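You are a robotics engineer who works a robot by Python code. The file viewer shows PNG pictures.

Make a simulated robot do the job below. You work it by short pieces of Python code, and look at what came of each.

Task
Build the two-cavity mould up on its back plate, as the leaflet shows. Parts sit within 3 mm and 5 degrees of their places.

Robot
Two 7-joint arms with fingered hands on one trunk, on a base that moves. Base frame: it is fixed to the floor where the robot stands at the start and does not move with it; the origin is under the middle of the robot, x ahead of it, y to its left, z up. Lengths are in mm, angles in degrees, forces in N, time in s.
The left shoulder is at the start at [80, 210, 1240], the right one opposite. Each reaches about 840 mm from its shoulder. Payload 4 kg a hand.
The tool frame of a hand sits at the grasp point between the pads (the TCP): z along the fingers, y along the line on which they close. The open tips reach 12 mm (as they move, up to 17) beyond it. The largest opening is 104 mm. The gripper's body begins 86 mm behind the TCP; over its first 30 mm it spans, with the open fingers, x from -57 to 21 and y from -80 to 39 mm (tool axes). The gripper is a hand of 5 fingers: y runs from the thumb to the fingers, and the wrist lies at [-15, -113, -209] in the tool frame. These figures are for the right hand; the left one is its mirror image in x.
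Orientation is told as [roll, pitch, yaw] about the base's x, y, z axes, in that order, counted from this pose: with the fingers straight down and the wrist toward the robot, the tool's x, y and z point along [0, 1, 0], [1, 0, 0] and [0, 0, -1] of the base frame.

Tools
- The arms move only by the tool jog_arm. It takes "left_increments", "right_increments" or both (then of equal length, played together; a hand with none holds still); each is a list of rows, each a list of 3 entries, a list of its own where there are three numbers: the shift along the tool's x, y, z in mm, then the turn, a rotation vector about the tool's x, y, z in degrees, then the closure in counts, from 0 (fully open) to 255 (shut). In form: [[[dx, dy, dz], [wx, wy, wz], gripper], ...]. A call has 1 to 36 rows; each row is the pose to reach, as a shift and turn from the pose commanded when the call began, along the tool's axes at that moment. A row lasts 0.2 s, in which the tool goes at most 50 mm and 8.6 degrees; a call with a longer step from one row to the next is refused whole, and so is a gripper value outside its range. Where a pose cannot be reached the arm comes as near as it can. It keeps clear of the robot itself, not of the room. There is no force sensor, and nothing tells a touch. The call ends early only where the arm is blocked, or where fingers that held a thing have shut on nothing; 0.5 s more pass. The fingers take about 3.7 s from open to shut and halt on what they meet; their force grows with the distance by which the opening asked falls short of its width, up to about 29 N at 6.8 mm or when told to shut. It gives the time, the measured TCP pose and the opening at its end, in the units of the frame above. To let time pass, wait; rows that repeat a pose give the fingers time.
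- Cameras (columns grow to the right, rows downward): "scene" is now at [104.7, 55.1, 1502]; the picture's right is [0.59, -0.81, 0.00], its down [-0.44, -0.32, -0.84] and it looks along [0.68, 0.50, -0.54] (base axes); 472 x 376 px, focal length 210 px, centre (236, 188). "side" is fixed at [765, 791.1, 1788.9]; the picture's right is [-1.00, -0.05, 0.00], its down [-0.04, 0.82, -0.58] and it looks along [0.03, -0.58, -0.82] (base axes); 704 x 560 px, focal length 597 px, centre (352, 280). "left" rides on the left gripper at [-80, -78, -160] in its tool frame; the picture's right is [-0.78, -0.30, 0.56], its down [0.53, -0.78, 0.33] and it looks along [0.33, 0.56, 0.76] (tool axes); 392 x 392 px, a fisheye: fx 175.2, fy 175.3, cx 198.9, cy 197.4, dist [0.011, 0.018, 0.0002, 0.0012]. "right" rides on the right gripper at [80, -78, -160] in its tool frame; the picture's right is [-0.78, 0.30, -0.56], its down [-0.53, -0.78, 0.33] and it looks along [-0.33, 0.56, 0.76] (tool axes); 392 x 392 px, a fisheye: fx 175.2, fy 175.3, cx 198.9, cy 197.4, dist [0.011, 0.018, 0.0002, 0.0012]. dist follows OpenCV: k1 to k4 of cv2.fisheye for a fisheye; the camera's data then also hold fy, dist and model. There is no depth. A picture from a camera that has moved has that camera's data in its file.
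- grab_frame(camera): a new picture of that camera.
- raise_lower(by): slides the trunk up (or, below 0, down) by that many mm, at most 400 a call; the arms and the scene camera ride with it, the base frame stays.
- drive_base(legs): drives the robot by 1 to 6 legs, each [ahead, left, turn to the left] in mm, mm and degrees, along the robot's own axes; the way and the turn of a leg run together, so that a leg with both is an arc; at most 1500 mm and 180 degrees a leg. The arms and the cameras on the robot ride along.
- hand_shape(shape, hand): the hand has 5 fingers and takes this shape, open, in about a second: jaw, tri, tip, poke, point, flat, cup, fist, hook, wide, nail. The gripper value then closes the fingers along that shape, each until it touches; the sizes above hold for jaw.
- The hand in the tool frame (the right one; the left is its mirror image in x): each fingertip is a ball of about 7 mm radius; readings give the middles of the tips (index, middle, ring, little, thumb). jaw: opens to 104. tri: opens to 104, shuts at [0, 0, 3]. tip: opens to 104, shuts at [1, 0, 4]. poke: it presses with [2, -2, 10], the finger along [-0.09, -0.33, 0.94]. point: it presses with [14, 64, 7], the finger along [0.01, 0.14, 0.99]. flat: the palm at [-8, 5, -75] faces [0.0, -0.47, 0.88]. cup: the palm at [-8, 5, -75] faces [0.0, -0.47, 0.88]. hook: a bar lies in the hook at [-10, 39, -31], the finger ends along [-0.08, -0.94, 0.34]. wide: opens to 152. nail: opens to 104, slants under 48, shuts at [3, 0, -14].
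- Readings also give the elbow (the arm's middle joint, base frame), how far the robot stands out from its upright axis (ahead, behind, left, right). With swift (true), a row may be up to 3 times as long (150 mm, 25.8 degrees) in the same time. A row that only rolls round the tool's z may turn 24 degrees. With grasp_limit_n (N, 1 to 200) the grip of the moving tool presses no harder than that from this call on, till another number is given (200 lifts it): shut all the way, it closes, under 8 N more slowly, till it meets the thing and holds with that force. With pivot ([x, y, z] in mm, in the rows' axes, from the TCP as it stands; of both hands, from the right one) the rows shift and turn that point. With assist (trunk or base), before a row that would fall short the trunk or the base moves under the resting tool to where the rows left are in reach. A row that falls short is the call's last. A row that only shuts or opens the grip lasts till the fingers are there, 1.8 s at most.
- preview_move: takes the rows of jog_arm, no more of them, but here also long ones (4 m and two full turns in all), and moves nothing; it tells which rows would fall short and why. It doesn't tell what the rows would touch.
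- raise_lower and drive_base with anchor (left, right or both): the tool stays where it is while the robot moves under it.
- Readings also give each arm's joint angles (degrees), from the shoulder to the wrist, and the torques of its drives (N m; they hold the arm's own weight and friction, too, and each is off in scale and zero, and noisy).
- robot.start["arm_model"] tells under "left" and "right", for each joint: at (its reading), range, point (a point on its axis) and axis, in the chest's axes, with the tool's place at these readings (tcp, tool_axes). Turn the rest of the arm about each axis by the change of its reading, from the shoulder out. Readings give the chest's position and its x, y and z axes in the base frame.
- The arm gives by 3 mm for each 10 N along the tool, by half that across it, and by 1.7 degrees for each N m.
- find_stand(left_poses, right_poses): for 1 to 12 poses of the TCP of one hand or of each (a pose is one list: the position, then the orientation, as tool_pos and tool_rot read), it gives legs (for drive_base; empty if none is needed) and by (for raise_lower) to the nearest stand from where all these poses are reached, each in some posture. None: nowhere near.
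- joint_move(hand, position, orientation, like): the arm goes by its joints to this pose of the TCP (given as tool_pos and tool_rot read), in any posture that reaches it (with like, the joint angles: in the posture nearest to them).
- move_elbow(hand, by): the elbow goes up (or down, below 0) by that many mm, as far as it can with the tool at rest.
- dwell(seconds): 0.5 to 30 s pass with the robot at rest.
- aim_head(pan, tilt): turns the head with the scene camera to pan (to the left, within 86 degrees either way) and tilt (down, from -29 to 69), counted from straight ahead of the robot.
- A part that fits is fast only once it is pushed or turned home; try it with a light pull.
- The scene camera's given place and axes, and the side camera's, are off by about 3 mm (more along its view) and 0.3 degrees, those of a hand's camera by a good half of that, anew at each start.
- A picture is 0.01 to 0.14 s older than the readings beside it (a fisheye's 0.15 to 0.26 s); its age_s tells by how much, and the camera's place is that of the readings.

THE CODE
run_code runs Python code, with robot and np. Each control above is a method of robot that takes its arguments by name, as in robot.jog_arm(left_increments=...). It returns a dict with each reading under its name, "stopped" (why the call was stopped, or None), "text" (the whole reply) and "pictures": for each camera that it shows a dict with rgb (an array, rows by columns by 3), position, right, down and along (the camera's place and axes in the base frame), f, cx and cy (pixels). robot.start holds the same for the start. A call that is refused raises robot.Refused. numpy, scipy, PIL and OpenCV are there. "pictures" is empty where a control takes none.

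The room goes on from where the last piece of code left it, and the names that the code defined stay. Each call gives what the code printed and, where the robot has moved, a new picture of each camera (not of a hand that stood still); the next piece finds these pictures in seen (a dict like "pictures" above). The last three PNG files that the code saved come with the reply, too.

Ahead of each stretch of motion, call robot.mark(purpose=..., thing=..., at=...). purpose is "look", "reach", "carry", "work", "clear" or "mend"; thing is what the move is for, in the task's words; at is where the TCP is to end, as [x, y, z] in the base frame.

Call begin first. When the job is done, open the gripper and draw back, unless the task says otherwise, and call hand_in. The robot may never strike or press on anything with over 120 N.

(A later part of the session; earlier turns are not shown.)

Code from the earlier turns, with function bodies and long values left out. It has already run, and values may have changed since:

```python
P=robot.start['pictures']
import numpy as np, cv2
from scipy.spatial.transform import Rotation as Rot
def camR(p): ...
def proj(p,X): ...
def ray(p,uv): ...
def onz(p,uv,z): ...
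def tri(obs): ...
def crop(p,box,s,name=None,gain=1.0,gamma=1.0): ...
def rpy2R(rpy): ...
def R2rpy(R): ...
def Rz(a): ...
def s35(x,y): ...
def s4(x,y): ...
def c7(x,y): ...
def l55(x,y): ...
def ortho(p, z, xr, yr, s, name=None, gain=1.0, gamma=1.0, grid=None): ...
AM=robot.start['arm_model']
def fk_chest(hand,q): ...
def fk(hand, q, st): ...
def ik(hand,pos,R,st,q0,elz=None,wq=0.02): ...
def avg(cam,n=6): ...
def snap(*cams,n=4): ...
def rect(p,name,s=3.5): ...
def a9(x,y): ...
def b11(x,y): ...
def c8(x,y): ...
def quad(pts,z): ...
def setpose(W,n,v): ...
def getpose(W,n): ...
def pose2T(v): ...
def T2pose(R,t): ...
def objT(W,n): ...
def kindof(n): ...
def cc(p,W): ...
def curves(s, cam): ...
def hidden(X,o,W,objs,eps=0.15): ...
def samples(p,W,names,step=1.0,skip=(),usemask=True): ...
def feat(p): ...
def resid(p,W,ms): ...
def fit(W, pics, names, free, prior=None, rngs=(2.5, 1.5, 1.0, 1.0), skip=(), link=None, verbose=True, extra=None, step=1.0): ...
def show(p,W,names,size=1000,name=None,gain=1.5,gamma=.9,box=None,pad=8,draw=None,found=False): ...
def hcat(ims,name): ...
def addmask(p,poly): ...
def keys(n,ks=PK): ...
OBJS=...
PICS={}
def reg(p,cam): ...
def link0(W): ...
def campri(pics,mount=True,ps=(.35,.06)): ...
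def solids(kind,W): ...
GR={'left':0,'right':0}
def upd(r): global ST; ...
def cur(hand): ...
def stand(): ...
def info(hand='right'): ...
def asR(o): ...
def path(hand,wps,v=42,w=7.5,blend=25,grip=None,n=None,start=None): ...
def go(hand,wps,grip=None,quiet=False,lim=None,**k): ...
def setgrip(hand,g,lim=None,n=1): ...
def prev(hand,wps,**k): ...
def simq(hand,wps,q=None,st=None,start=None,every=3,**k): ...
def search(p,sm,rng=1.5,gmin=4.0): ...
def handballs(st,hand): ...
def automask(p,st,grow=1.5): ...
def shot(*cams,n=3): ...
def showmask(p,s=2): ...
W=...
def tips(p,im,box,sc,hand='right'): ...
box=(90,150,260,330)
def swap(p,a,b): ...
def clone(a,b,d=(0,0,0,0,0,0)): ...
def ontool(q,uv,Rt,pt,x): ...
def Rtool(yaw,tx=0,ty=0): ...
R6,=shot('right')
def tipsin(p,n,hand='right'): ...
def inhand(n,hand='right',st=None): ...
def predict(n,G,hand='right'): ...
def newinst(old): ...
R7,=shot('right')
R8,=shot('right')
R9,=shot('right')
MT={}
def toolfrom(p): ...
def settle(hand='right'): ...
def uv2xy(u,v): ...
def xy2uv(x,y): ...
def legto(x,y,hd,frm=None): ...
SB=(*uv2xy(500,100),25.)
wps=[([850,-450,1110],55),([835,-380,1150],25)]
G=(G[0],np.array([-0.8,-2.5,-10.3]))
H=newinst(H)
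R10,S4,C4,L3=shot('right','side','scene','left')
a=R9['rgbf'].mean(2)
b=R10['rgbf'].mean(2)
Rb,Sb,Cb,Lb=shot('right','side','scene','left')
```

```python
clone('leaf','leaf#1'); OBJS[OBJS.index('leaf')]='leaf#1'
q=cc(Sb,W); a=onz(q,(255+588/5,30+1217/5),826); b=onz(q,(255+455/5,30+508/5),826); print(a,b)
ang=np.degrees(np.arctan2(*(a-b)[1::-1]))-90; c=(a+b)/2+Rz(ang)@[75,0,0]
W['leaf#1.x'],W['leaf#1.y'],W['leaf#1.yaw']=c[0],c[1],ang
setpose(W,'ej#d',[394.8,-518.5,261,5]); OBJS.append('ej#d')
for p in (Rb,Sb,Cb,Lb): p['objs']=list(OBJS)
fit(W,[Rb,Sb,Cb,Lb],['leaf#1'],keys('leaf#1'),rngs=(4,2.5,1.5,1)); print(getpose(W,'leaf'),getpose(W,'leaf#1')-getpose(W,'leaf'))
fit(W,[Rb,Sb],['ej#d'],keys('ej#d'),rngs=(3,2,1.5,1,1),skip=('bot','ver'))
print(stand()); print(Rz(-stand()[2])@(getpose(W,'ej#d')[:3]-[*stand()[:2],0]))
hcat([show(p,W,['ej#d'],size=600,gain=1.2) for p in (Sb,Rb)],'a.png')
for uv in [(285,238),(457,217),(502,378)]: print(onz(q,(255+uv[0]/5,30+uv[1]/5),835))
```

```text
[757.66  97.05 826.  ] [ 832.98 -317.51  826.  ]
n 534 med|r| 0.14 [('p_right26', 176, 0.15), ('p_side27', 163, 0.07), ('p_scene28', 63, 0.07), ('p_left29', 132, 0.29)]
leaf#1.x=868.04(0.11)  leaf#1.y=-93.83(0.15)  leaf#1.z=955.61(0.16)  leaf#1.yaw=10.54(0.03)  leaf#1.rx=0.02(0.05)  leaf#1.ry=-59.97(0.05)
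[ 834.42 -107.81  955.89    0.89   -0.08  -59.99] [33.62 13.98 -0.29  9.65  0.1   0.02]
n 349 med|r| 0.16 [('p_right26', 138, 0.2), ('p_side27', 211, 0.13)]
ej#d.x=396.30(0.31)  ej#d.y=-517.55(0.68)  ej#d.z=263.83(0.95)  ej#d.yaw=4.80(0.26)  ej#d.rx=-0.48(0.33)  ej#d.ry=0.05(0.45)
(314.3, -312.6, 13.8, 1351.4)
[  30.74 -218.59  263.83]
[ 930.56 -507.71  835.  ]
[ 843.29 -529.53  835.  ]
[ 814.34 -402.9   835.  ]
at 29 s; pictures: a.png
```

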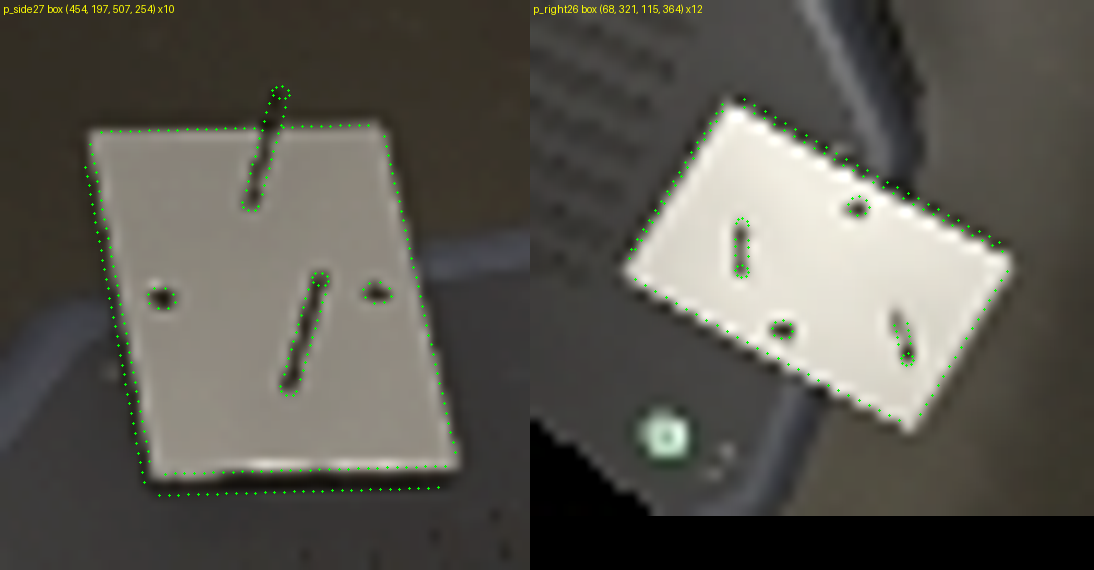

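```python
bx=(155,245,215,305)
hcat([tips(p,crop(p,bx,8,gain=2.5,gamma=.8),bx,8) for p in (R6,R7,R9)],'a.png')
bx=(190,160,260,220)
hcat([tips(p,crop(p,bx,7,gain=3,gamma=.8),bx,7) for p in (R6,R7,R9)],'b.png')
for yaw in (4.8,184.8,94.8,-85.2):
    r=robot.find_stand(right_poses=[[396,-517,262,0,0,yaw]]); print(yaw,r['text'])
for p in (R6,R7,R8,R9,R10): print(p['st']['time'],p['st']['right_grip_width'],p['st']['right_joint torques'])
print(ST['text'])
```

```text
4.8 legs: [[0.0, 75.0, 0.0]]
by: -500.0
184.8 legs: [[0.0, 75.0, 0.0]]
by: -500.0
94.8 legs: [[0.0, 75.0, 0.0]]
by: -500.0
-85.2 legs: [[0.0, 75.0, 0.0]]
by: -400.0
20.1 119.8 [-0.64, 11.93, -1.01, 1.73, 0.67, -0.69, 0.0]
21.4 88.1 [-0.87, 10.39, -0.84, 0.92, 0.43, -0.31, -0.04]
22.5 89.8 [-0.22, 14.57, -1.31, 1.54, 0.93, -1.27, 0.15]
23.9 90.6 [-0.02, 13.36, -3.35, 1.86, 0.92, -1.07, 0.13]
28.6 7.3 [-0.5, 9.04, -4.2, -0.02, 0.45, 0.65, 0.01]
time: 28.6
left_tool_pos: [590.6, 158.9, 1254.8]
left_tool_rot: [-0.2, 0.2, 13.7]
left_grip_width: 103.6
left_shape: jaw
left_fingertips: [[-5.6, 58.4, 3.2], [10.7, 59.1, 3.7], [27.8, 59.6, -0.6], [43.7, 56.9, -18.7], [0.0, -58.4, 2.0]]
left_joint angles: [-99.6, -66.3, 142.4, 113.8, 71.3, -109.7, 10.5]
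left_joint torques: [0.55, -9.54, 2.92, 1.66, -0.06, 1.0, 0.05]
left_elbow: [310.0, 175.2, 1217.3]
right_tool_pos: [831.5, -302.3, 1149.7]
right_tool_rot: [-0.2, -1.5, 14.3]
right_grip_width: 7.3
right_shape: wide
right_fingertips: [[1.9, 4.5, 2.8], [-10.3, 4.8, 0.9], [-27.0, 30.2, 0.1], [-43.2, 6.2, -11.7], [-1.6, -1.2, -3.0]]
right_joint angles: [-68.7, 82.1, 82.9, 108.7, -59.6, -69.4, -42.4]
right_joint torques: [-0.5, 9.04, -4.2, -0.02, 0.45, 0.65, 0.01]
right_elbow: [459.1, -205.4, 1307.9]
trunk travel left (down, up): [-726.0, 114.0]
robot x, y, heading: [314.3, -312.6, 13.8]
stands out: [567.0, 270.0, 545.0, 291.0]
chest position: [315.2, -311.3, 1351.4]
chest axes: [[0.9715, 0.237, -0.0022], [-0.237, 0.9715, -0.0019], [0.0017, 0.0024, 1.0]]
head pan, tilt: [-25.0, 45.0]
stopped in leg 1: the held thing left the tool; the commanded pose is now the measured one
at 29 s; pictures: scene, side, a.png, b.png
```

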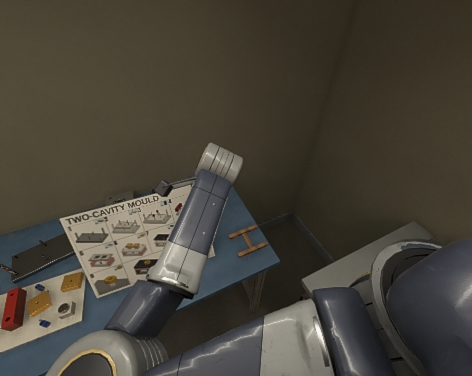

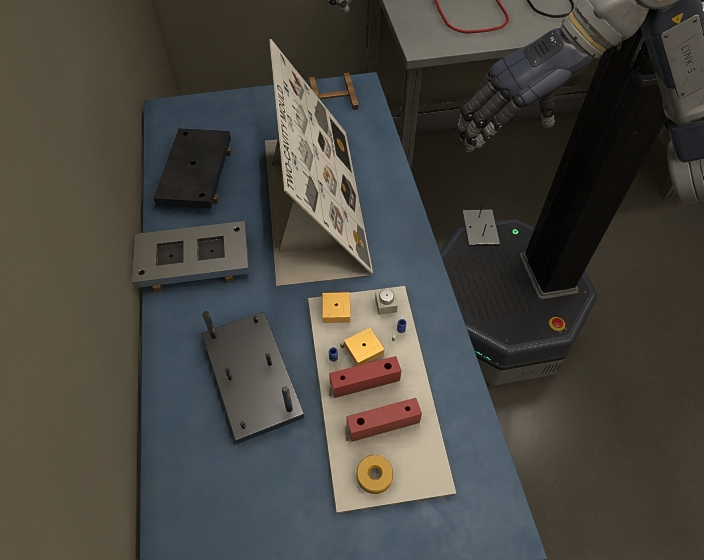

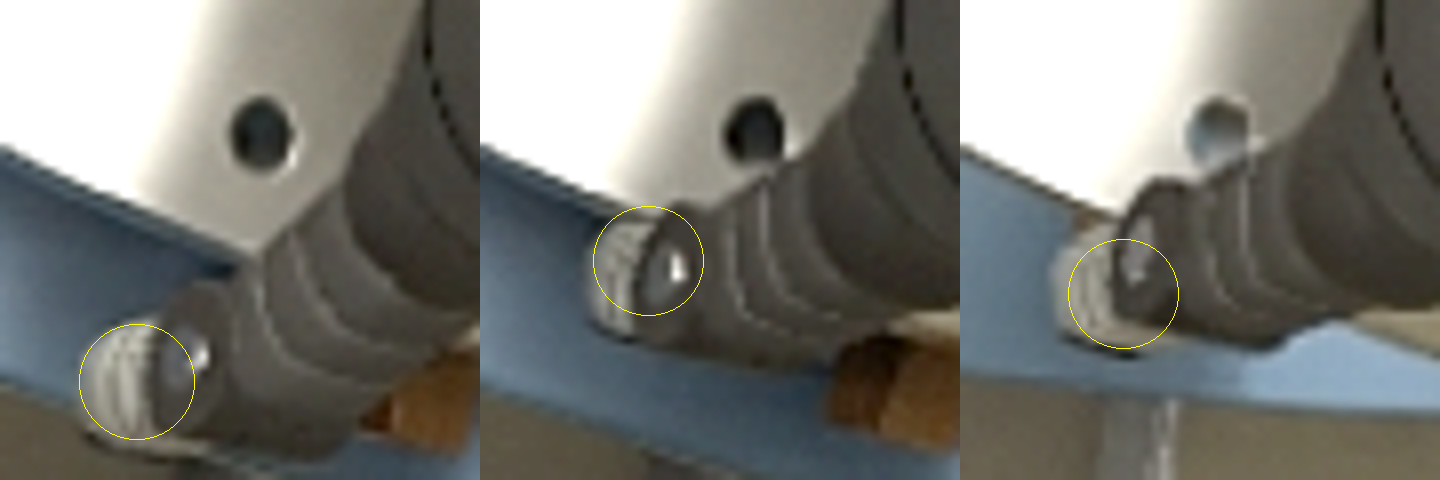

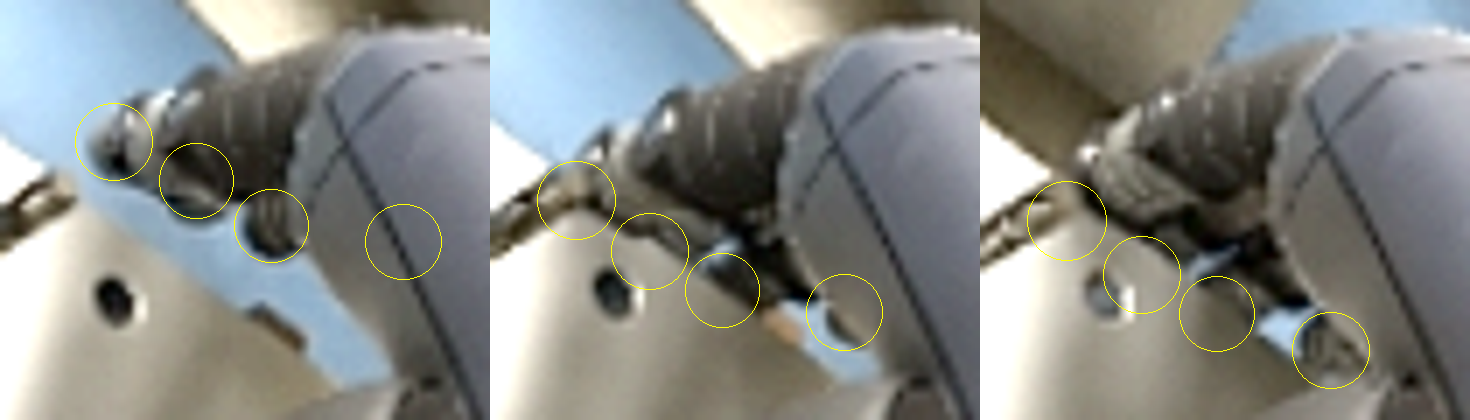

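```python
Rp,tp=objT(W,'ej#d')
for nm,off in (('centre',0),('outer pin',-40),('inner pin',40)):
    c=tp+Rp@[0,off,0]
    for z in (266,270,275,280,290,300,315):
        r=robot.find_stand(right_poses=[[c[0],c[1],z,0,0,4.8]]); print(nm,z,r['legs'],r['by'])
        if not r['legs']: break
```

```text
centre 266 [] -500.0
outer pin 266 [] -500.0
inner pin 266 [] -500.0
at 29 s; pictures: scene, side
```

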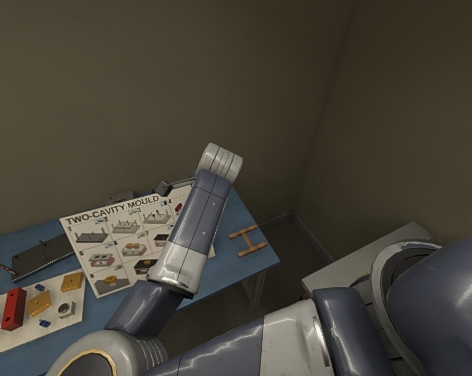

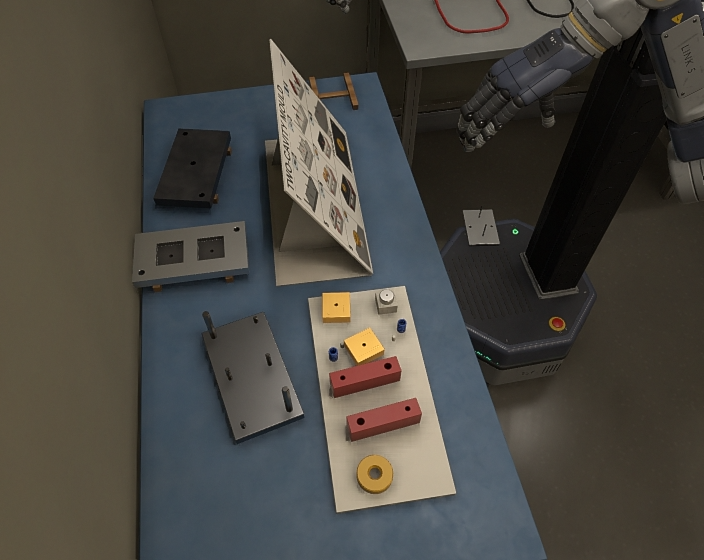

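```python
for p in (R6,R7,R9):
    t,Rt=toolfrom(p); q=cc(p,W)
    uv={R6['id']:(195,357),R7['id']:(670-480,268),R9['id']:(1133-960,248)}[p['id']]
    print('IP',ontool(q,(155+uv[0]/8,245+uv[1]/8),Rt,t,8),p['st']['right_fingertips'][4])
yawp=W['ej#d.yaw']
pin_o=tp+Rp@[0,-40,38]; pin_i=tp+Rp@[0,40,38]
print('z of tilt -13',Rtool(0,-13)[:,2])
for tl,rr in ((-13,0),(-20,0),(-25,0),(-15,10),(-25,10)):
    RL=Rtool(yawp-90,tl); RR=Rtool(yawp,0,rr)
    r=robot.find_stand(left_poses=[[*pin_i,*R2rpy(RL)]],right_poses=[[*pin_o,*R2rpy(RR)]]); print(tl,rr,r['text'],RR[:,2])
rng=np.random.default_rng(0)
def iks(hand,pos,R,st,n=25):
    rg=np.array(AM[hand]['range']); out=[]
    for i in range(n):
        q,e,pts=ik(hand,np.array(pos,float),R,st,rng.uniform(rg[:,0],rg[:,1])*.8)
        if e<.5: out.append((np.min(np.minimum(q-rg[:,0],rg[:,1]-q)),q,pts))
    out.sort(key=lambda a:-a[0]); return out
def rob(X,st=None):
    st=st or stand(); return Rz(-st[2])@(np.array(X)-[st[0],st[1],0])
st=(*stand()[:3],880)
for h,pos,R in (('left',pin_i,Rtool(yawp-90,-15)),('right',pin_o,Rtool(yawp))):
    print(h)
    for m,q,pts in iks(h,pos,R,st)[:12]: print(round(m),q.round(0),'el',rob(pts[3]).round(0),'wr',rob(pts[5]).round(0))
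```

```text
IP [  8.   -68.1  -29.67] [-0.1, -70.4, -4.0]
IP [  8.   -58.78 -21.93] [-1.2, -56.7, 1.7]
IP [  8.   -56.72 -16.4 ] [0.3, -57.6, 2.0]
z of tilt -13 [ 0.22  0.   -0.97]
-13 0 legs: []
by: -500.0 [ 0.  0. -1.]
-20 0 legs: []
by: -500.0 [ 0.  0. -1.]
-25 0 legs: []
by: -500.0 [ 0.  0. -1.]
-15 10 legs: []
by: -500.0 [-0.01  0.17 -0.98]
-25 10 legs: []
by: -500.0 [-0.01  0.17 -0.98]
left
48 [ -6. -18. -58.  71.  43. -25. -75.] el [-17. 238. 598.] wr [ 78. -19. 474.]
40 [-67.  -6. -20.  71.  31. -16. -39.] el [ 68. 260. 584.] wr [ 78. -19. 474.]
35 [ 16. -31. -55.  71.  40. -36. -99.] el [-83. 182. 630.] wr [ 78. -19. 474.]
32 [  19.  -34.  -53.   71.   39.  -38. -102.] el [-91. 169. 637.] wr [ 78. -19. 474.]
23 [  12.   14. -124.   71.  -14.  -13.   32.] el [160. 244. 593.] wr [ 78. -19. 474.]
17 [  30.  -42.  -47.   71. -147.   45.   64.] el [-109.  116.  667.] wr [ 77. -19. 474.]
16 [ -61.   -6.  -25.   71. -148.   16.  138.] el [ 63. 260. 585.] wr [ 78. -19. 474.]
16 [  32.  -43.  -46.   71. -148.   46.   62.] el [-110.  107.  672.] wr [ 78. -19. 474.]
14 [ -75.   -6.  -13.   71. -150.   15.  144.] el [ 73. 260. 584.] wr [ 78. -19. 474.]
13 [  32.    9. -134.   71.    6.  -12.    1.] el [125. 255. 587.] wr [ 78. -19. 474.]
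7 [-100.   -6.    7.   71.   25.  -14.  -28.] el [ 87. 260. 584.] wr [ 78. -19. 474.]
2 [-105.   -6.   12.   71.   23.  -14.  -25.] el [ 90. 260. 584.] wr [ 78. -19. 474.]
right
23 [  62.  -43.   38.   87.   70.  -68. -121.] el [-11. -13. 672.] wr [ -90. -255.  511.]
23 [  61.  -43.   38.   87. -109.   68.   59.] el [-14. -13. 673.] wr [ -90. -255.  511.]
20 [  56.  -46.   37.   87. -105.   64.   61.] el [-37. -14. 684.] wr [ -90. -255.  511.]
20 [  55.  -46.   36.   87.   75.  -63. -119.] el [-39. -15. 685.] wr [ -90. -255.  511.]
19 [  54.  -47.   36.   87. -104.   62.   61.] el [-43. -15. 687.] wr [ -90. -255.  511.]
15 [  47.  -51.   34.   87.   83.  -55. -117.] el [-79. -25. 705.] wr [ -90. -255.  511.]
13 [  42.  -53.   32.   87.   87.  -51. -117.] el [-98. -33. 715.] wr [ -90. -255.  511.]
12 [-71. -54. -32.  87. 113.  72. -35.] el [  10. -452.  716.] wr [ -90. -255.  511.]
6 [ 101.  -26.   34.   87.   43.  -92. -136.] el [121. -69. 618.] wr [ -90. -255.  511.]
5 [-55. -61. -24.  87. -81. -57. 141.] el [ -67. -437.  749.] wr [ -90. -255.  511.]
5 [ 89.  44. 142.  87. 130.  87. -25.] el [  95. -428.  673.] wr [ -90. -255.  511.]
0 [105.  52. 147.  87. 116.  75. -33.] el [  27. -451.  708.] wr [ -90. -255.  511.]
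at 29 s; pictures: scene, side
```

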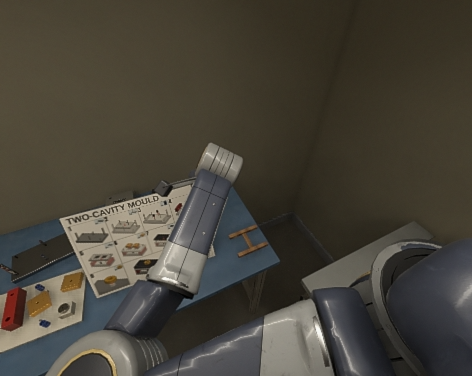

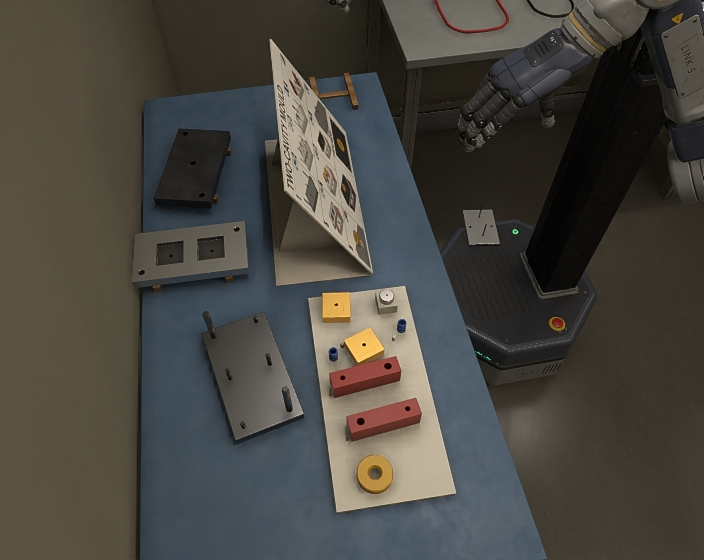

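```python
D_rob=rob(tp); D_yaw=W['ej#d.yaw']-stand()[2]
def wr(X,st=None):
    st=st or stand(); return Rz(st[2])@np.array(X,float)+[st[0],st[1],0]
robot.mark(purpose="mend",thing="ejector plate",at=wr([37,-179,302],(93,-23,25.6)).tolist())
upd(robot.hand_shape(shape='tri',hand='right')); GR['right']=0
upd(robot.hand_shape(shape='tri',hand='left')); GR['left']=0
upd(robot.aim_head(pan=-10,tilt=62))
upd(robot.drive_base(legs=[legto(93,-23,25.6)])); info('right'); info('left')
hd=stand()[2]
wl=[(wr([330,200,1000]),Rtool(hd-50,-8)),(wr([120,-120,850]),Rtool(hd-99,-15))]
wrr=[(wr([380,-280,1000]),Rtool(hd)),(wr([230,-330,860]),Rtool(hd))]
prev('left',wl); simq('left',wl); prev('right',wrr); simq('right',wrr)
```

```text
t 35.4 stopped None base [92.6, -22.1, 25.5] chest z 1351.2
  tool_pos [597.3, 95.3, 1151.1]
  tool_rot [-0.2, -1.6, 26.2]
  grip_width 94.3
  fingertips [[8.5, 57.3, 2.7], [-9.0, 59.0, 4.6], [-24.5, -8.4, -54.1], [-35.7, -8.7, -61.7], [-0.7, -60.2, 1.5]]
  joint angles [-68.7, 82.2, 82.9, 108.8, -59.5, -69.5, -42.5]
  joint torques [-0.14, 9.28, -3.93, -0.2, 0.57, 0.52, -0.02]
  elbow [213.9, 119.6, 1307.6]
t 35.4 stopped None base [92.6, -22.1, 25.5] chest z 1351.2
  tool_pos [266.2, 496.5, 1254.5]
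  tool_rot [-0.3, 0.1, 25.6]
  grip_width 102.2
  fingertips [[-9.1, 57.9, 2.9], [9.7, 58.7, 4.4], [24.9, -7.9, -55.5], [36.1, -7.5, -62.3], [0.1, -59.9, 2.3]]
  joint angles [-99.6, -66.3, 142.3, 113.8, 71.3, -109.6, 10.6]
  joint torques [-0.08, -10.19, 2.4, 1.8, -0.18, 0.93, 0.03]
  elbow [-11.1, 456.7, 1216.8]
19 rows: every row is in reach
left fingertips at the last pose, as now bent (base frame): [[259.0, -137.0, 862.0], [276.0, -133.0, 861.0], [269.0, -52.0, 901.0], [279.0, -47.0, 908.0], [235.0, -24.0, 832.0]]
0 [ -98.  -62.  141.  116.   71. -108.    8.] 0.0 el [ -12.  445. 1198.] wr [ 156.  456. 1447.]
3 [ -90.  -37.  127.  127.   65. -102.  -15.] 0.0 el [ -13.  351. 1105.] wr [ 156.  421. 1344.]
6 [-54. -18.  82. 126.  57. -94. -45.] 0.0 el [ -19.  232. 1068.] wr [ 170.  389. 1241.]
9 [-42. -33.  44. 123.  60. -69. -56.] 0.0 el [ -99.  240. 1109.] wr [ 182.  332. 1165.]
12 [-45. -37.  21. 120.  54. -55. -61.] 0.0 el [-111.  261. 1123.] wr [ 190.  251. 1115.]
15 [-51. -29.   4. 109.  46. -46. -61.] 0.0 el [ -74.  272. 1100.] wr [ 204.  162. 1064.]
18 [-56. -17.  -6.  94.  44. -41. -63.] 0.0 el [ -17.  260. 1071.] wr [ 221.   82. 1023.]
13 rows: every row is in reach
right fingertips at the last pose, as now bent (base frame): [[490.0, -188.0, 856.0], [500.0, -203.0, 855.0], [446.0, -247.0, 914.0], [450.0, -257.0, 921.0], [389.0, -246.0, 858.0]]
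0 [-69.  81.  85. 111. -57. -70. -45.] 0.0 el [ 215.  117. 1301.] wr [ 494.   14. 1346.]
3 [-63.  70.  99. 123. -36. -75. -64.] 0.0 el [ 241.  107. 1252.] wr [ 477.  -78. 1279.]
6 [-53.  56. 115. 124. -13. -83. -79.] 0.0 el [ 288.   77. 1193.] wr [ 460. -169. 1212.]
9 [-52.  46. 139. 120.   8. -86. -96.] 0.0 el [ 291.   47. 1154.] wr [ 399. -233. 1134.]
12 [ -19.   48.  147.  109.    3.  -93. -132.] 0.1 el [ 414.   -5. 1162.] wr [ 346. -283. 1069.]
at 36 s; pictures: scene, right, left, side
```

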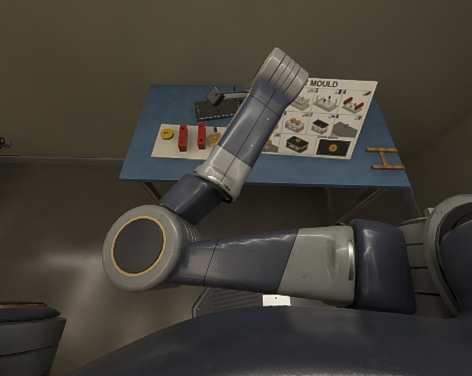

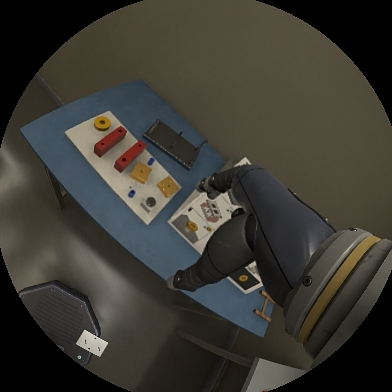

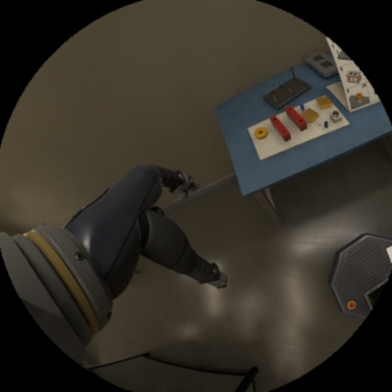

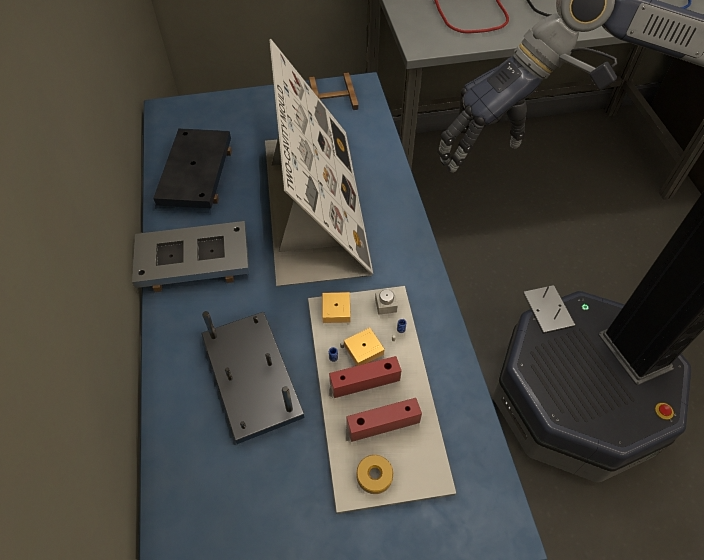

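```python
def fam(hand,pos,R,st,q0):
    # sweep the elbow around from posture q0
    rg=np.array(AM[hand]['range']); res=[]
    q,e,pts=ik(hand,np.array(pos,float),R,st,q0)
    for sg in (-1,1):
        qq=q.copy()
        for i in range(5):
            if i or sg>0:
                m=np.min(np.minimum(qq-rg[:,0],rg[:,1]-qq)); pts=fk(hand,qq,st)[2]; res.append((sg*i,m,qq.copy(),pts,e))
            J=[]; p0,Ra,_=fk(hand,qq,st)
            for j in range(7):
                d=qq.copy(); d[j]+=.01; p1,Rb_,_=fk(hand,d,st); J.append(np.r_[p1-p0,Rot.from_matrix(Rb_@Ra.T).as_rotvec()*200])
            nv=np.linalg.svd(np.array(J).T)[2][-1]
            nv*=np.sign(nv[0])*sg if i==0 else np.sign(nv@last); last=nv
            qq,e,_=ik(hand,np.array(pos,float),R,st,qq+nv*28)
    for k,m,qq,pts,e in sorted(res,key=lambda a:a[0]): print(round(m),round(e,1),qq.round(0),'el',rob(pts[3],st).round(0),'wr',rob(pts[5],st).round(0))
st=(*stand()[:3],860)
for pos in ([200,-260,370],[175,-110,302],[430,-100,330]):
    print(pos); fam('right',wr(pos),Rtool(hd),st,[60,20,-60,90,30,-50,0])
for pos in ([37,-179,302],[180,-30,302],[430,-20,330]):
    print(pos); fam('left',wr(pos),Rtool(hd-95,-15),st,[30,20,-100,80,0,-20,0])
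```

```text
[200, -260, 370]
6 0.0 [-20. -60.  15. 115.  10. -20.   8.] el [-175. -295.  726.] wr [  87. -275.  579.]
8 0.0 [-10. -58.  16. 115.  25. -23. -14.] el [-180. -252.  716.] wr [  87. -275.  579.]
11 0.0 [  1. -55.  16. 115.  37. -28. -34.] el [-176. -198.  704.] wr [  87. -275.  579.]
14 0.0 [ 17. -52.  14. 115.  44. -37. -53.] el [-154. -132.  689.] wr [  87. -275.  579.]
18 0.0 [ 36. -48.  12. 115.  47. -47. -68.] el [-108.  -66.  675.] wr [  87. -275.  579.]
20 0.0 [ 57. -46.   7. 115.  45. -58. -82.] el [-41. -16. 664.] wr [  87. -275.  579.]
22 0.0 [ 79. -44.   2. 115.  41. -69. -94.] el [ 37.  10. 660.] wr [  87. -275.  579.]
7 0.0 [ 100.  -45.   -4.  115.   35.  -78. -107.] el [120.  12. 661.] wr [  87. -275.  579.]
0 0.0 [ 107.  -45.   -6.  115.   32.  -81. -111.] el [145.   8. 663.] wr [  87. -275.  579.]
[175, -110, 302]
14 0.0 [  1. -52. -18.  99. -59. -20.  57.] el [-166. -211.  688.] wr [  62. -125.  511.]
12 0.0 [ 12. -54. -17.  99. -49. -13.  38.] el [-170. -161.  700.] wr [  62. -125.  511.]
10 0.0 [ 18. -56. -16.  99. -33.  -9.  17.] el [-167. -133.  707.] wr [  62. -125.  511.]
9 0.0 [ 22. -57. -15.  99. -15.  -8.  -4.] el [-163. -116.  711.] wr [  62. -125.  511.]
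9 0.0 [ 25. -57. -14.  99.   4.  -7. -25.] el [-159. -101.  714.] wr [  62. -125.  511.]
8 0.0 [ 29. -58. -14.  99.  22.  -8. -46.] el [-154.  -86.  718.] wr [  62. -125.  511.]
7 0.0 [ 33. -59. -13.  99.  39. -10. -67.] el [-145.  -67.  722.] wr [  62. -125.  511.]
6 0.0 [ 41. -60. -11.  99.  54. -15. -88.] el [-127.  -36.  728.] wr [  62. -125.  511.]
4 0.0 [  54.  -62.   -7.   99.   61.  -25. -106.] el [-84.  10. 737.] wr [  62. -125.  511.]
[430, -100, 330]
60 0.0 [-31.  -5.   8.  87. -17. -48.  31.] el [  40. -231.  563.] wr [ 317. -115.  539.]
60 0.0 [-10.  -5. -11.  87. -18. -48.  28.] el [  36. -221.  563.] wr [ 317. -115.  539.]
60 0.0 [ 11.  -6. -29.  87. -18. -47.  26.] el [  32. -210.  563.] wr [ 317. -115.  539.]
58 0.0 [ 32.  -8. -47.  87. -19. -46.  21.] el [  27. -193.  564.] wr [ 317. -115.  539.]
53 0.0 [ 52. -13. -60.  87. -19. -44.  13.] el [  21. -160.  570.] wr [ 317. -115.  539.]
38 0.0 [ 69. -22. -65.  87. -20. -41.  -2.] el [  20. -102.  586.] wr [ 317. -115.  539.]
26 0.0 [ 81. -34. -62.  87. -18. -36. -22.] el [ 37. -37. 618.] wr [ 317. -115.  539.]
15 0.0 [ 92. -45. -56.  87. -13. -33. -44.] el [ 71.  12. 657.] wr [ 317. -115.  539.]
6 0.0 [101. -55. -49.  87.  -7. -31. -66.] el [115.  41. 698.] wr [ 317. -115.  539.]
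[37, -179, 302]
16 0.0 [ -27.   40. -131.   76.  -36.  -36.  102.] el [269. 130. 641.] wr [ 66. -17. 475.]
22 0.0 [ -14.   30. -125.   76.  -36.  -29.   83.] el [241. 188. 607.] wr [ 66. -17. 475.]
23 0.0 [   0.   21. -124.   76.  -31.  -23.   63.] el [201. 227. 586.] wr [ 66. -17. 475.]
18 0.0 [  15.   15. -129.   76.  -23.  -19.   43.] el [164. 249. 574.] wr [ 66. -17. 475.]
9 0.0 [  32.   11. -138.   76.  -14.  -17.   27.] el [135. 260. 569.] wr [ 66. -17. 475.]
0 0.0 [  45.    9. -147.   76.   -9.  -17.   17.] el [119. 264. 567.] wr [ 66. -17. 475.]
0 0.0 [  45.    9. -147.   76.   -9.  -17.   17.] el [119. 264. 567.] wr [ 66. -17. 475.]
0 0.0 [  45.    9. -147.   76.   -9.  -17.   17.] el [119. 264. 567.] wr [ 66. -17. 475.]
0 0.0 [  45.    9. -147.   76.   -9.  -17.   17.] el [119. 264. 567.] wr [ 66. -17. 475.]
[180, -30, 302]
0 1.8 [  58.   38. -147.   85.   98.  -12.  -82.] el [176. 383. 634.] wr [212. 131. 475.]
0 1.8 [  58.   38. -147.   85.   98.  -12.  -82.] el [176. 383. 634.] wr [212. 131. 475.]
0 1.8 [  58.   38. -147.   85.   98.  -12.  -82.] el [176. 383. 634.] wr [212. 131. 475.]
0 1.8 [  58.   38. -147.   85.   98.  -13.  -82.] el [176. 383. 634.] wr [212. 131. 475.]
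0 1.8 [  59.   37. -147.   85.   96.  -13.  -81.] el [172. 384. 632.] wr [211. 131. 475.]
0 1.8 [  59.   37. -147.   85.   97.  -13.  -82.] el [173. 383. 633.] wr [212. 131. 475.]
0 1.8 [  59.   37. -147.   85.   97.  -13.  -82.] el [173. 383. 633.] wr [212. 131. 475.]
0 1.8 [  59.   37. -147.   85.   97.  -13.  -82.] el [173. 383. 633.] wr [212. 131. 475.]
0 1.8 [  59.   37. -147.   85.   97.  -13.  -82.] el [173. 383. 633.] wr [212. 131. 475.]
[430, -20, 330]
35 0.0 [ -26.   23.   28.   51.   42.  -80. -105.] el [169. 157. 578.] wr [459. 142. 503.]
39 0.0 [ -14.   22.    6.   51.   52.  -76. -102.] el [171. 186. 575.] wr [459. 142. 503.]
43 0.0 [ -1.  22. -16.  51.  61. -72. -99.] el [177. 215. 576.] wr [459. 142. 503.]
48 0.0 [ 11.  25. -38.  51.  72. -67. -97.] el [188. 244. 582.] wr [459. 142. 503.]
49 0.0 [ 20.  29. -60.  51.  85. -61. -95.] el [205. 274. 595.] wr [459. 142. 503.]
49 0.0 [ 25.  36. -79.  51. 100. -54. -96.] el [231. 301. 617.] wr [459. 142. 503.]
45 0.0 [ 25.  44. -96.  51. 119. -47. -99.] el [263. 318. 647.] wr [459. 142. 503.]
25 0.0 [  23.   51. -110.   51.  139.  -41. -106.] el [293. 320. 678.] wr [459. 142. 503.]
3 0.0 [  19.   57. -123.   51.  161.  -37. -115.] el [319. 311. 708.] wr [459. 142. 503.]
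at 36 s; pictures: none, as the robot has not moved
```

```python
r=upd(robot.joint_move(hand='right',position=wr([270,-300,880]).tolist(),orientation=[0,0,hd],like=[20,-35,0,110,10,-35,-20])); info()
RL=Rtool(hd+D_yaw-90,-14)
pin_i_rob=D_rob+Rz(D_yaw)@[0,40,0]
go('left',[(wr([300,200,1000]),Rtool(hd-50,-8)),(wr([pin_i_rob[0],pin_i_rob[1],850]),RL)],grip=140,blend=100)
upd(robot.raise_lower(by=-400)); info('left')
```

```text
t 43.0 stopped None base [92.7, -22.2, 25.4] chest z 1350.7
  tool_pos [466.1, -177.1, 881.4]
  tool_rot [-0.1, 0.1, 25.4]
  grip_width 94.3
  fingertips [[8.5, 57.3, 2.7], [-9.0, 59.0, 4.6], [-24.5, -8.4, -54.1], [-35.7, -8.7, -61.7], [-0.7, -60.2, 1.5]]
  joint angles [1.8, -37.5, 24.6, 114.3, 34.8, -47.0, -33.7]
  joint torques [-0.48, -2.43, 0.7, 4.78, 0.21, 0.71, 0.02]
  elbow [70.3, -251.0, 1122.2]
t 47.8 stopped None base [92.7, -22.2, 25.5] chest z 1350.7
  tool_pos [202.3, -170.5, 850.4]
  tool_rot [0.2, -13.7, -73.5]
  grip_width 46.7
  fingertips [[-9.5, 30.9, 4.1], [8.7, 30.2, 4.1], [24.7, -6.8, -54.9], [36.1, -7.5, -62.3], [0.1, -31.9, 3.2]]
  joint angles [-27.6, -15.4, -48.3, 88.7, 19.1, -33.8, -40.7]
  joint torques [-0.12, -0.02, -1.39, 8.07, 0.5, 1.04, -0.03]
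  elbow [-19.0, 220.0, 1065.6]
t 53.4 stopped None base [92.7, -22.2, 25.4] chest z 952.1
  tool_pos [203.1, -171.4, 450.0]
  tool_rot [0.2, -13.8, -73.5]
  grip_width 46.7
  fingertips [[-9.5, 30.9, 4.1], [8.7, 30.2, 4.1], [24.7, -6.8, -54.9], [36.1, -7.5, -62.3], [0.1, -31.9, 3.2]]
  joint angles [-26.8, -15.6, -48.7, 88.8, 19.3, -34.0, -41.1]
  joint torques [0.45, 0.7, -1.75, 7.42, 0.43, 1.03, -0.02]
  elbow [-21.6, 217.3, 666.9]
at 53 s; pictures: scene, right, left, side
```

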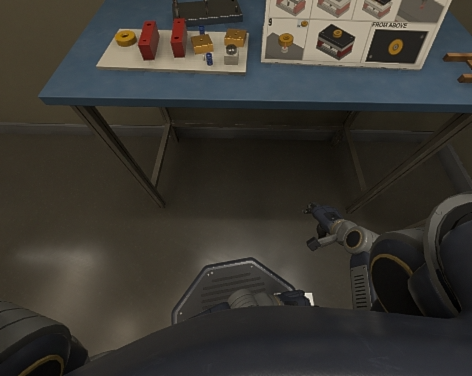

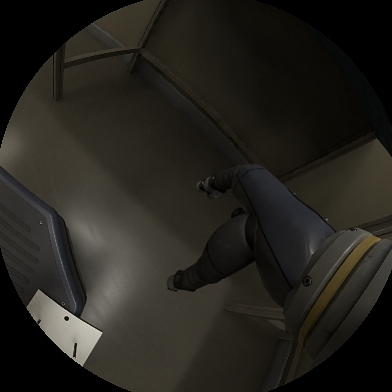

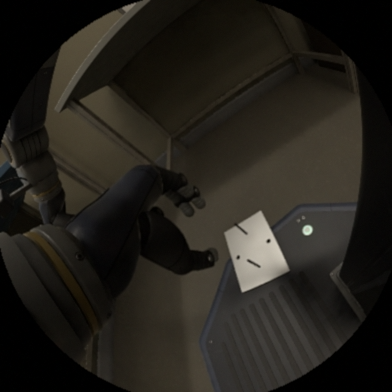

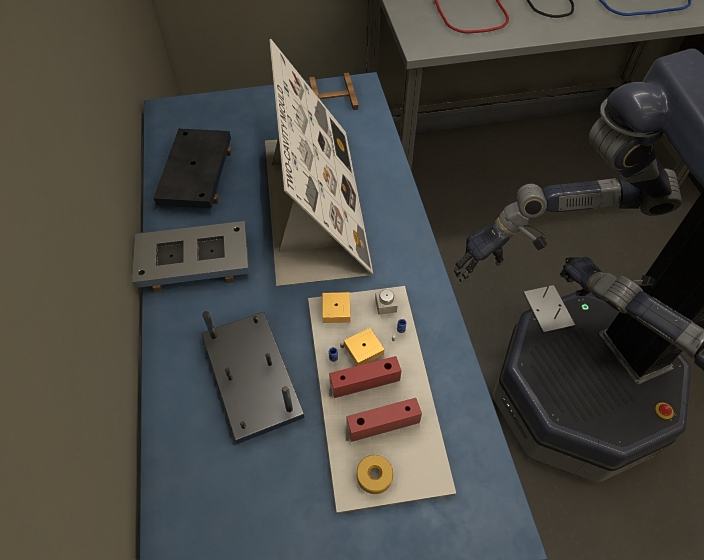

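```python
Cw,=shot('scene')
upd(robot.raise_lower(by=-100)); settle('left'); settle('right')
H=newinst('ej#d'); setpose(W,H,[*wr(D_rob),stand()[2]+D_yaw])
La,Ra,Sa=shot('left','right','side')
pp=campri([La,Ra],mount=False,ps=(.6,.08))
fit(W,[La,Ra,Sa],[H],list(pp)+keys(H),pp,rngs=(4,2.5,1.5,1),skip=('bot','ver'),verbose=2)
hcat([show(p,W,[H],size=560,gain=1.2) for p in (La,Ra,Sa)],'a.png')
print(tipsin(La,H,'left'))
```

```text
settled after 1 [ 201.48 -169.93  349.13] [  0.24 -13.75 -73.27] drift [-0.92  1.67  0.43]
settled after 1 [ 465.8  -177.49  380.67] [-0.03  0.05 25.52] drift [0.6  0.61 0.87]
n 624 med|r| 0.12 [('p_left31', 346, 0.16), ('p_right32', 85, 0.04), ('p_side33', 193, 0.11)]
p_left31.tx=0.82(0.50)  p_left31.ty=-1.96(0.37)  p_left31.tz=-1.05(0.46)  p_left31.wx=0.14(0.07)  p_left31.wy=0.07(0.07)  p_left31.wz=-0.04(0.08)  p_right32.tx=-0.20(0.45)  p_right32.ty=-0.64(0.52)  p_right32.tz=0.73(0.45)  p_right32.wx=0.06(0.07)  p_right32.wy=0.04(0.07)  p_right32.wz=0.06(0.07)  ej#105.x=214.68(0.28)  ej#105.y=-206.29(0.41)  ej#105.z=262.08(0.61)  ej#105.yaw=16.60(0.11)  ej#105.rx=-0.08(0.16)  ej#105.ry=0.21(0.20)
[[-12.02   7.48  90.35]
 [  6.18   8.21  90.32]
 [ 21.64  58.16 139.03]
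 [ 32.98  60.63 146.14]
 [ -2.51  68.74  76.45]]
at 58 s; pictures: scene, right, left, side, a.png
```

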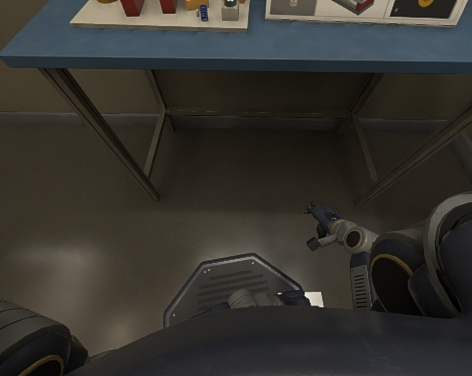

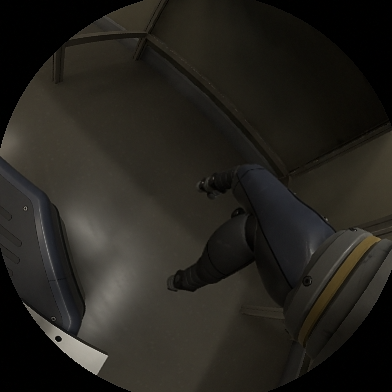

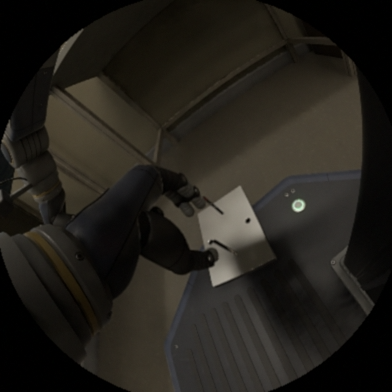

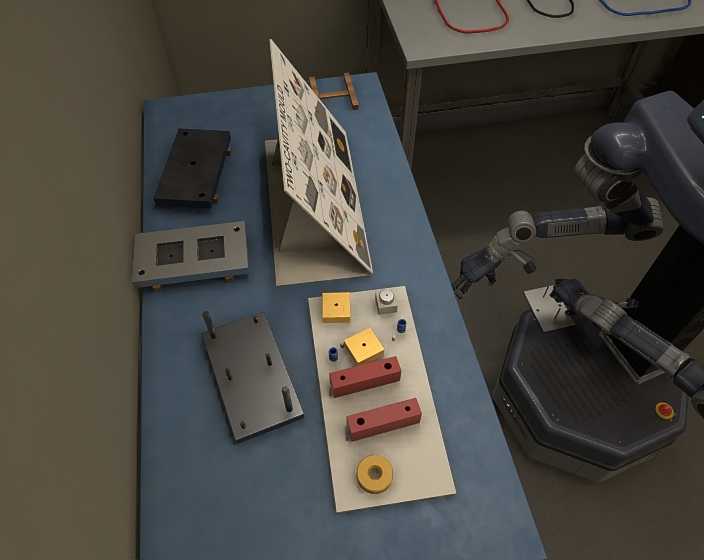

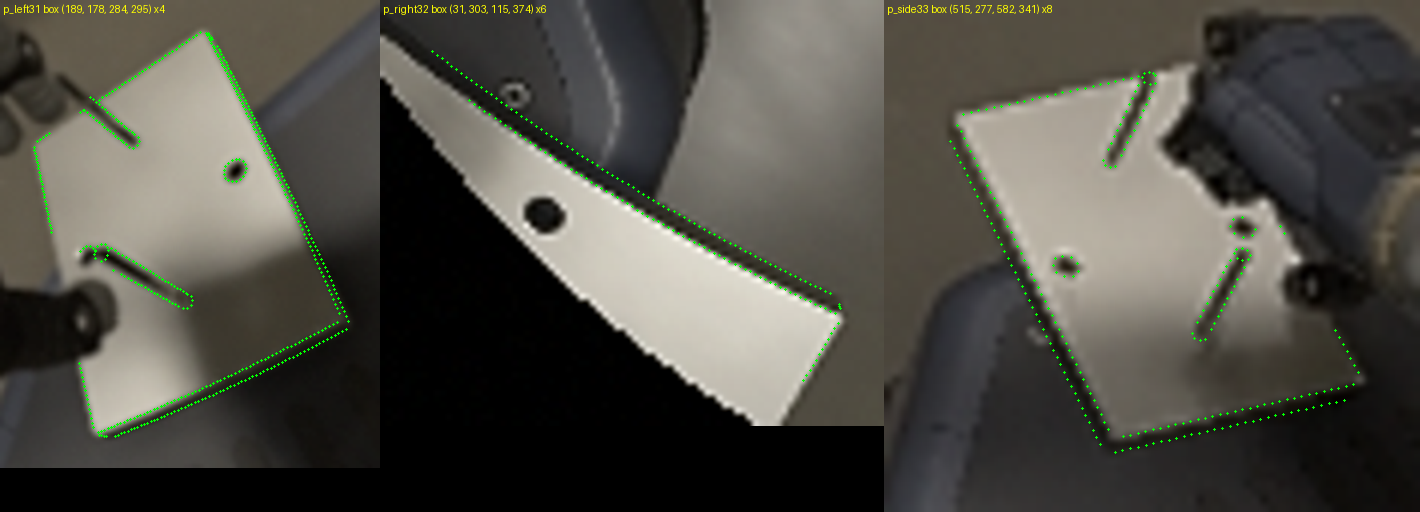

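```python
Rp,tp=objT(W,H); RL=Rtool(W[H+'.yaw']-90,-14); pin_i=tp+Rp@[0,40,40]
robot.mark(purpose="mend",thing="ejector plate",at=pin_i.tolist())
go('left',[(pin_i,RL)],grip=200,v=18); settle('left')
La,Sa=shot('left','side')
bx=(170,160,270,280); tips(La,show(La,W,[H],box=bx,size=1080,gain=2.2),bx,9,'left').save('a.png')
print(tipsin(La,H,'left'))
```

```text
t 59.8 stopped None base [92.7, -22.2, 25.4] chest z 852.2
  tool_pos [202.9, -168.0, 302.9]
  tool_rot [0.2, -14.2, -73.5]
  grip_width 19.5
  fingertips [[-7.9, 16.1, 3.5], [8.9, 16.4, 3.8], [26.0, -6.4, -56.0], [36.1, -7.5, -62.3], [-0.5, -14.3, 1.9]]
  joint angles [-30.4, -12.3, -46.2, 78.4, 28.5, -25.4, -48.0]
  joint torques [0.79, 0.61, -1.48, 7.77, 0.26, 0.92, 0.09]
  elbow [-2.3, 221.5, 563.3]
settled after 2 [ 203.3  -168.07  302.88] [  0.12 -14.16 -73.36] drift [ 0.4  -0.07 -0.02]
[[-8.02 23.35 41.34]
 [ 8.78 23.   41.21]
 [25.54 59.68 93.77]
 [35.6  62.3  99.67]
 [-0.62 53.23 35.53]]
at 60 s; pictures: scene, left, side, a.png
```

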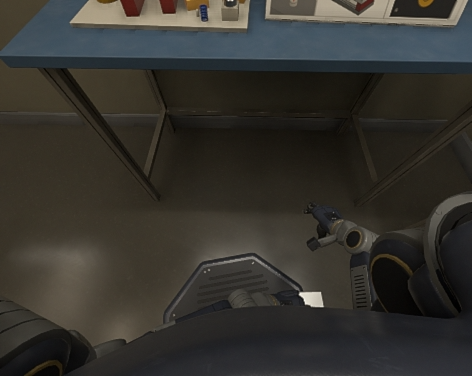

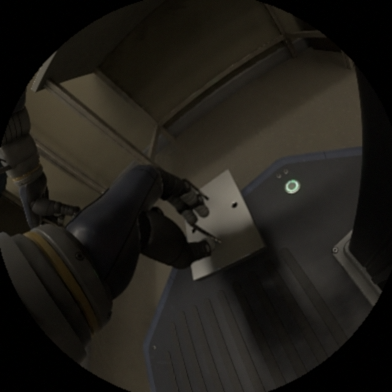

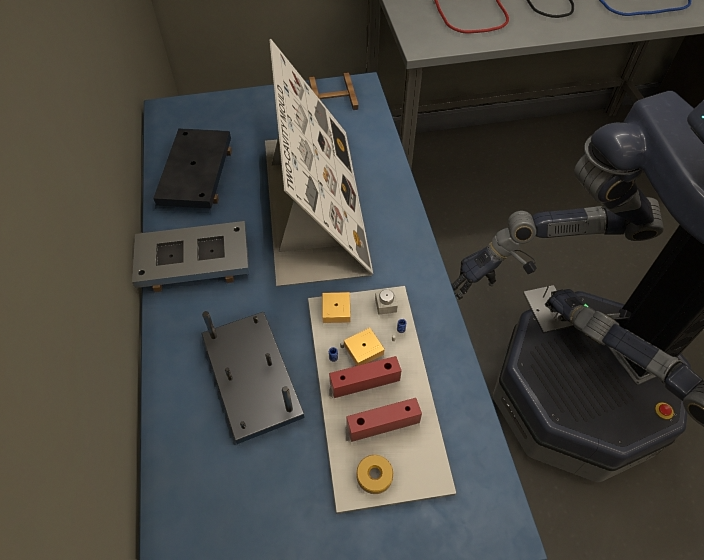

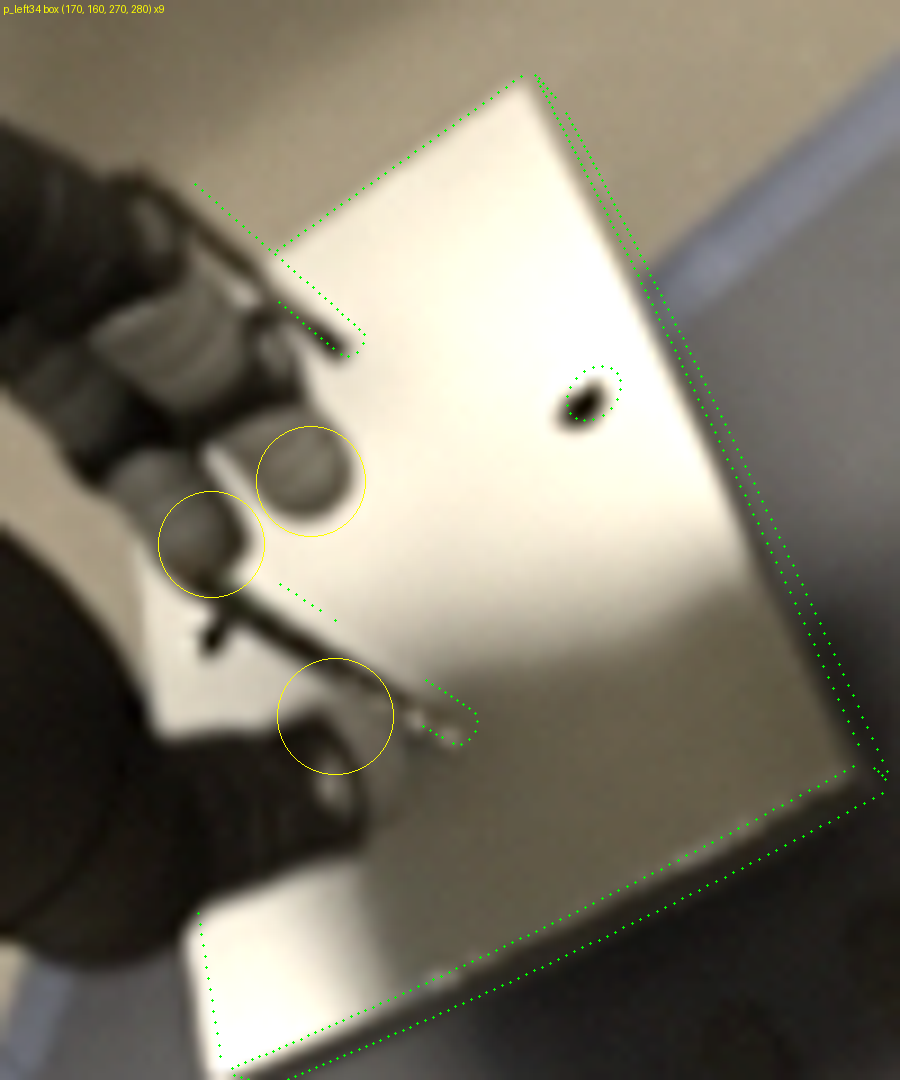

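```python
def path2(wl,wrr,gl=None,gr=None,n=None,**k):
    n=n or max(len(path('left',wl,**k)),len(path('right',wrr,**k)))
    return dict(left_increments=path('left',wl,grip=gl,n=n,**k),right_increments=path('right',wrr,grip=gr,n=n,**k))
def go2(wl,wrr,gl=None,gr=None,quiet=False,**k):
    r=upd(robot.jog_arm(**path2(wl,wrr,gl,gr,**k)))
    if gl is not None: GR['left']=gl
    if gr is not None: GR['right']=gr
    if r['stopped']: print('STOPPED',r['stopped'])
    if not quiet: info('left'); info('right')
    return r
RL=Rtool(W[H+'.yaw']-90,-11); RR=Rtool(W[H+'.yaw']+5,9); pin_o=tp+Rp@[0,-40,40]
go('left',[(pin_i+[0,0,38],RL)],v=30,quiet=True)
upd(robot.hand_shape(shape='tip',hand='left')); upd(robot.hand_shape(shape='tip',hand='right')); GR.update(left=0,right=0)
info('left'); info('right')
wrr=[(wr([60,-310,350]),RR),(pin_o+[0,0,38],RR)]
print(robot.preview_move(**path2([(pin_i+[0,0,38],RL)],wrr,190,190))['text']); simq('right',wrr+[(pin_o,RR)])
```

```text
t 65.4 stopped None base [92.7, -22.2, 25.4] chest z 852.2
  tool_pos [204.1, -168.8, 339.0]
  tool_rot [-0.2, -11.1, -73.8]
  grip_width 99.4
  fingertips [[-0.1, 57.8, 1.5], [8.5, -3.3, -46.5], [25.2, -7.2, -55.3], [35.7, -8.1, -61.5], [0.3, -58.6, 1.5]]
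  joint angles [-26.8, -12.9, -50.4, 86.9, 17.4, -35.8, -37.1]
  joint torques [0.26, 0.76, -1.24, 7.77, 0.4, 0.92, 0.01]
  elbow [-8.6, 218.9, 564.7]
t 65.4 stopped None base [92.7, -22.2, 25.4] chest z 852.2
  tool_pos [465.4, -178.3, 379.7]
  tool_rot [0.0, 0.1, 25.4]
  grip_width 95.3
  fingertips [[0.1, 55.1, 2.8], [-8.7, -3.0, -42.9], [-24.5, -8.4, -54.1], [-35.7, -8.7, -61.7], [-0.1, -58.8, 1.7]]
  joint angles [1.9, -37.5, 24.6, 114.2, 34.8, -47.0, -33.8]
  joint torques [-0.4, -2.13, 0.61, 5.02, 0.26, 0.69, 0.03]
  elbow [73.0, -249.3, 622.4]
right hand would fall short: row 7, 8 (row 7: the arm would meet the robot's body; short by 39.0 mm and 0.0 degrees; another posture of the arm reaches the last pose; with assist the robot looks for a place from which the rows are in reach)
left fingertips at the last pose, as now bent (base frame): [[219.0, -222.0, 350.0], [208.0, -153.0, 386.0], [222.0, -144.0, 393.0], [232.0, -138.0, 399.0], [186.0, -112.0, 327.0]]
right fingertips at the last pose, as now bent (base frame): [[276.0, -223.0, 329.0], [232.0, -251.0, 384.0], [236.0, -266.0, 396.0], [240.0, -276.0, 403.0], [172.0, -265.0, 347.0]]
0 [  2. -41.  25. 115.  37. -45. -36.] 0.0 el [  59. -252.  637.] wr [ 355. -247.  588.]
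3 [  3. -60.  26. 114.  53. -34. -47.] 0.0 el [   4. -273.  718.] wr [ 270. -290.  581.]
6 [ 25. -66.  28. 108.  71. -41. -83.] 0.0 el [ -26. -171.  746.] wr [ 180. -301.  568.]
8 [ 27. -63.  25.  99.  76. -36. -93.] 0.0 el [ -20. -162.  733.] wr [ 158. -288.  527.]
at 66 s; pictures: scene, left, side
```

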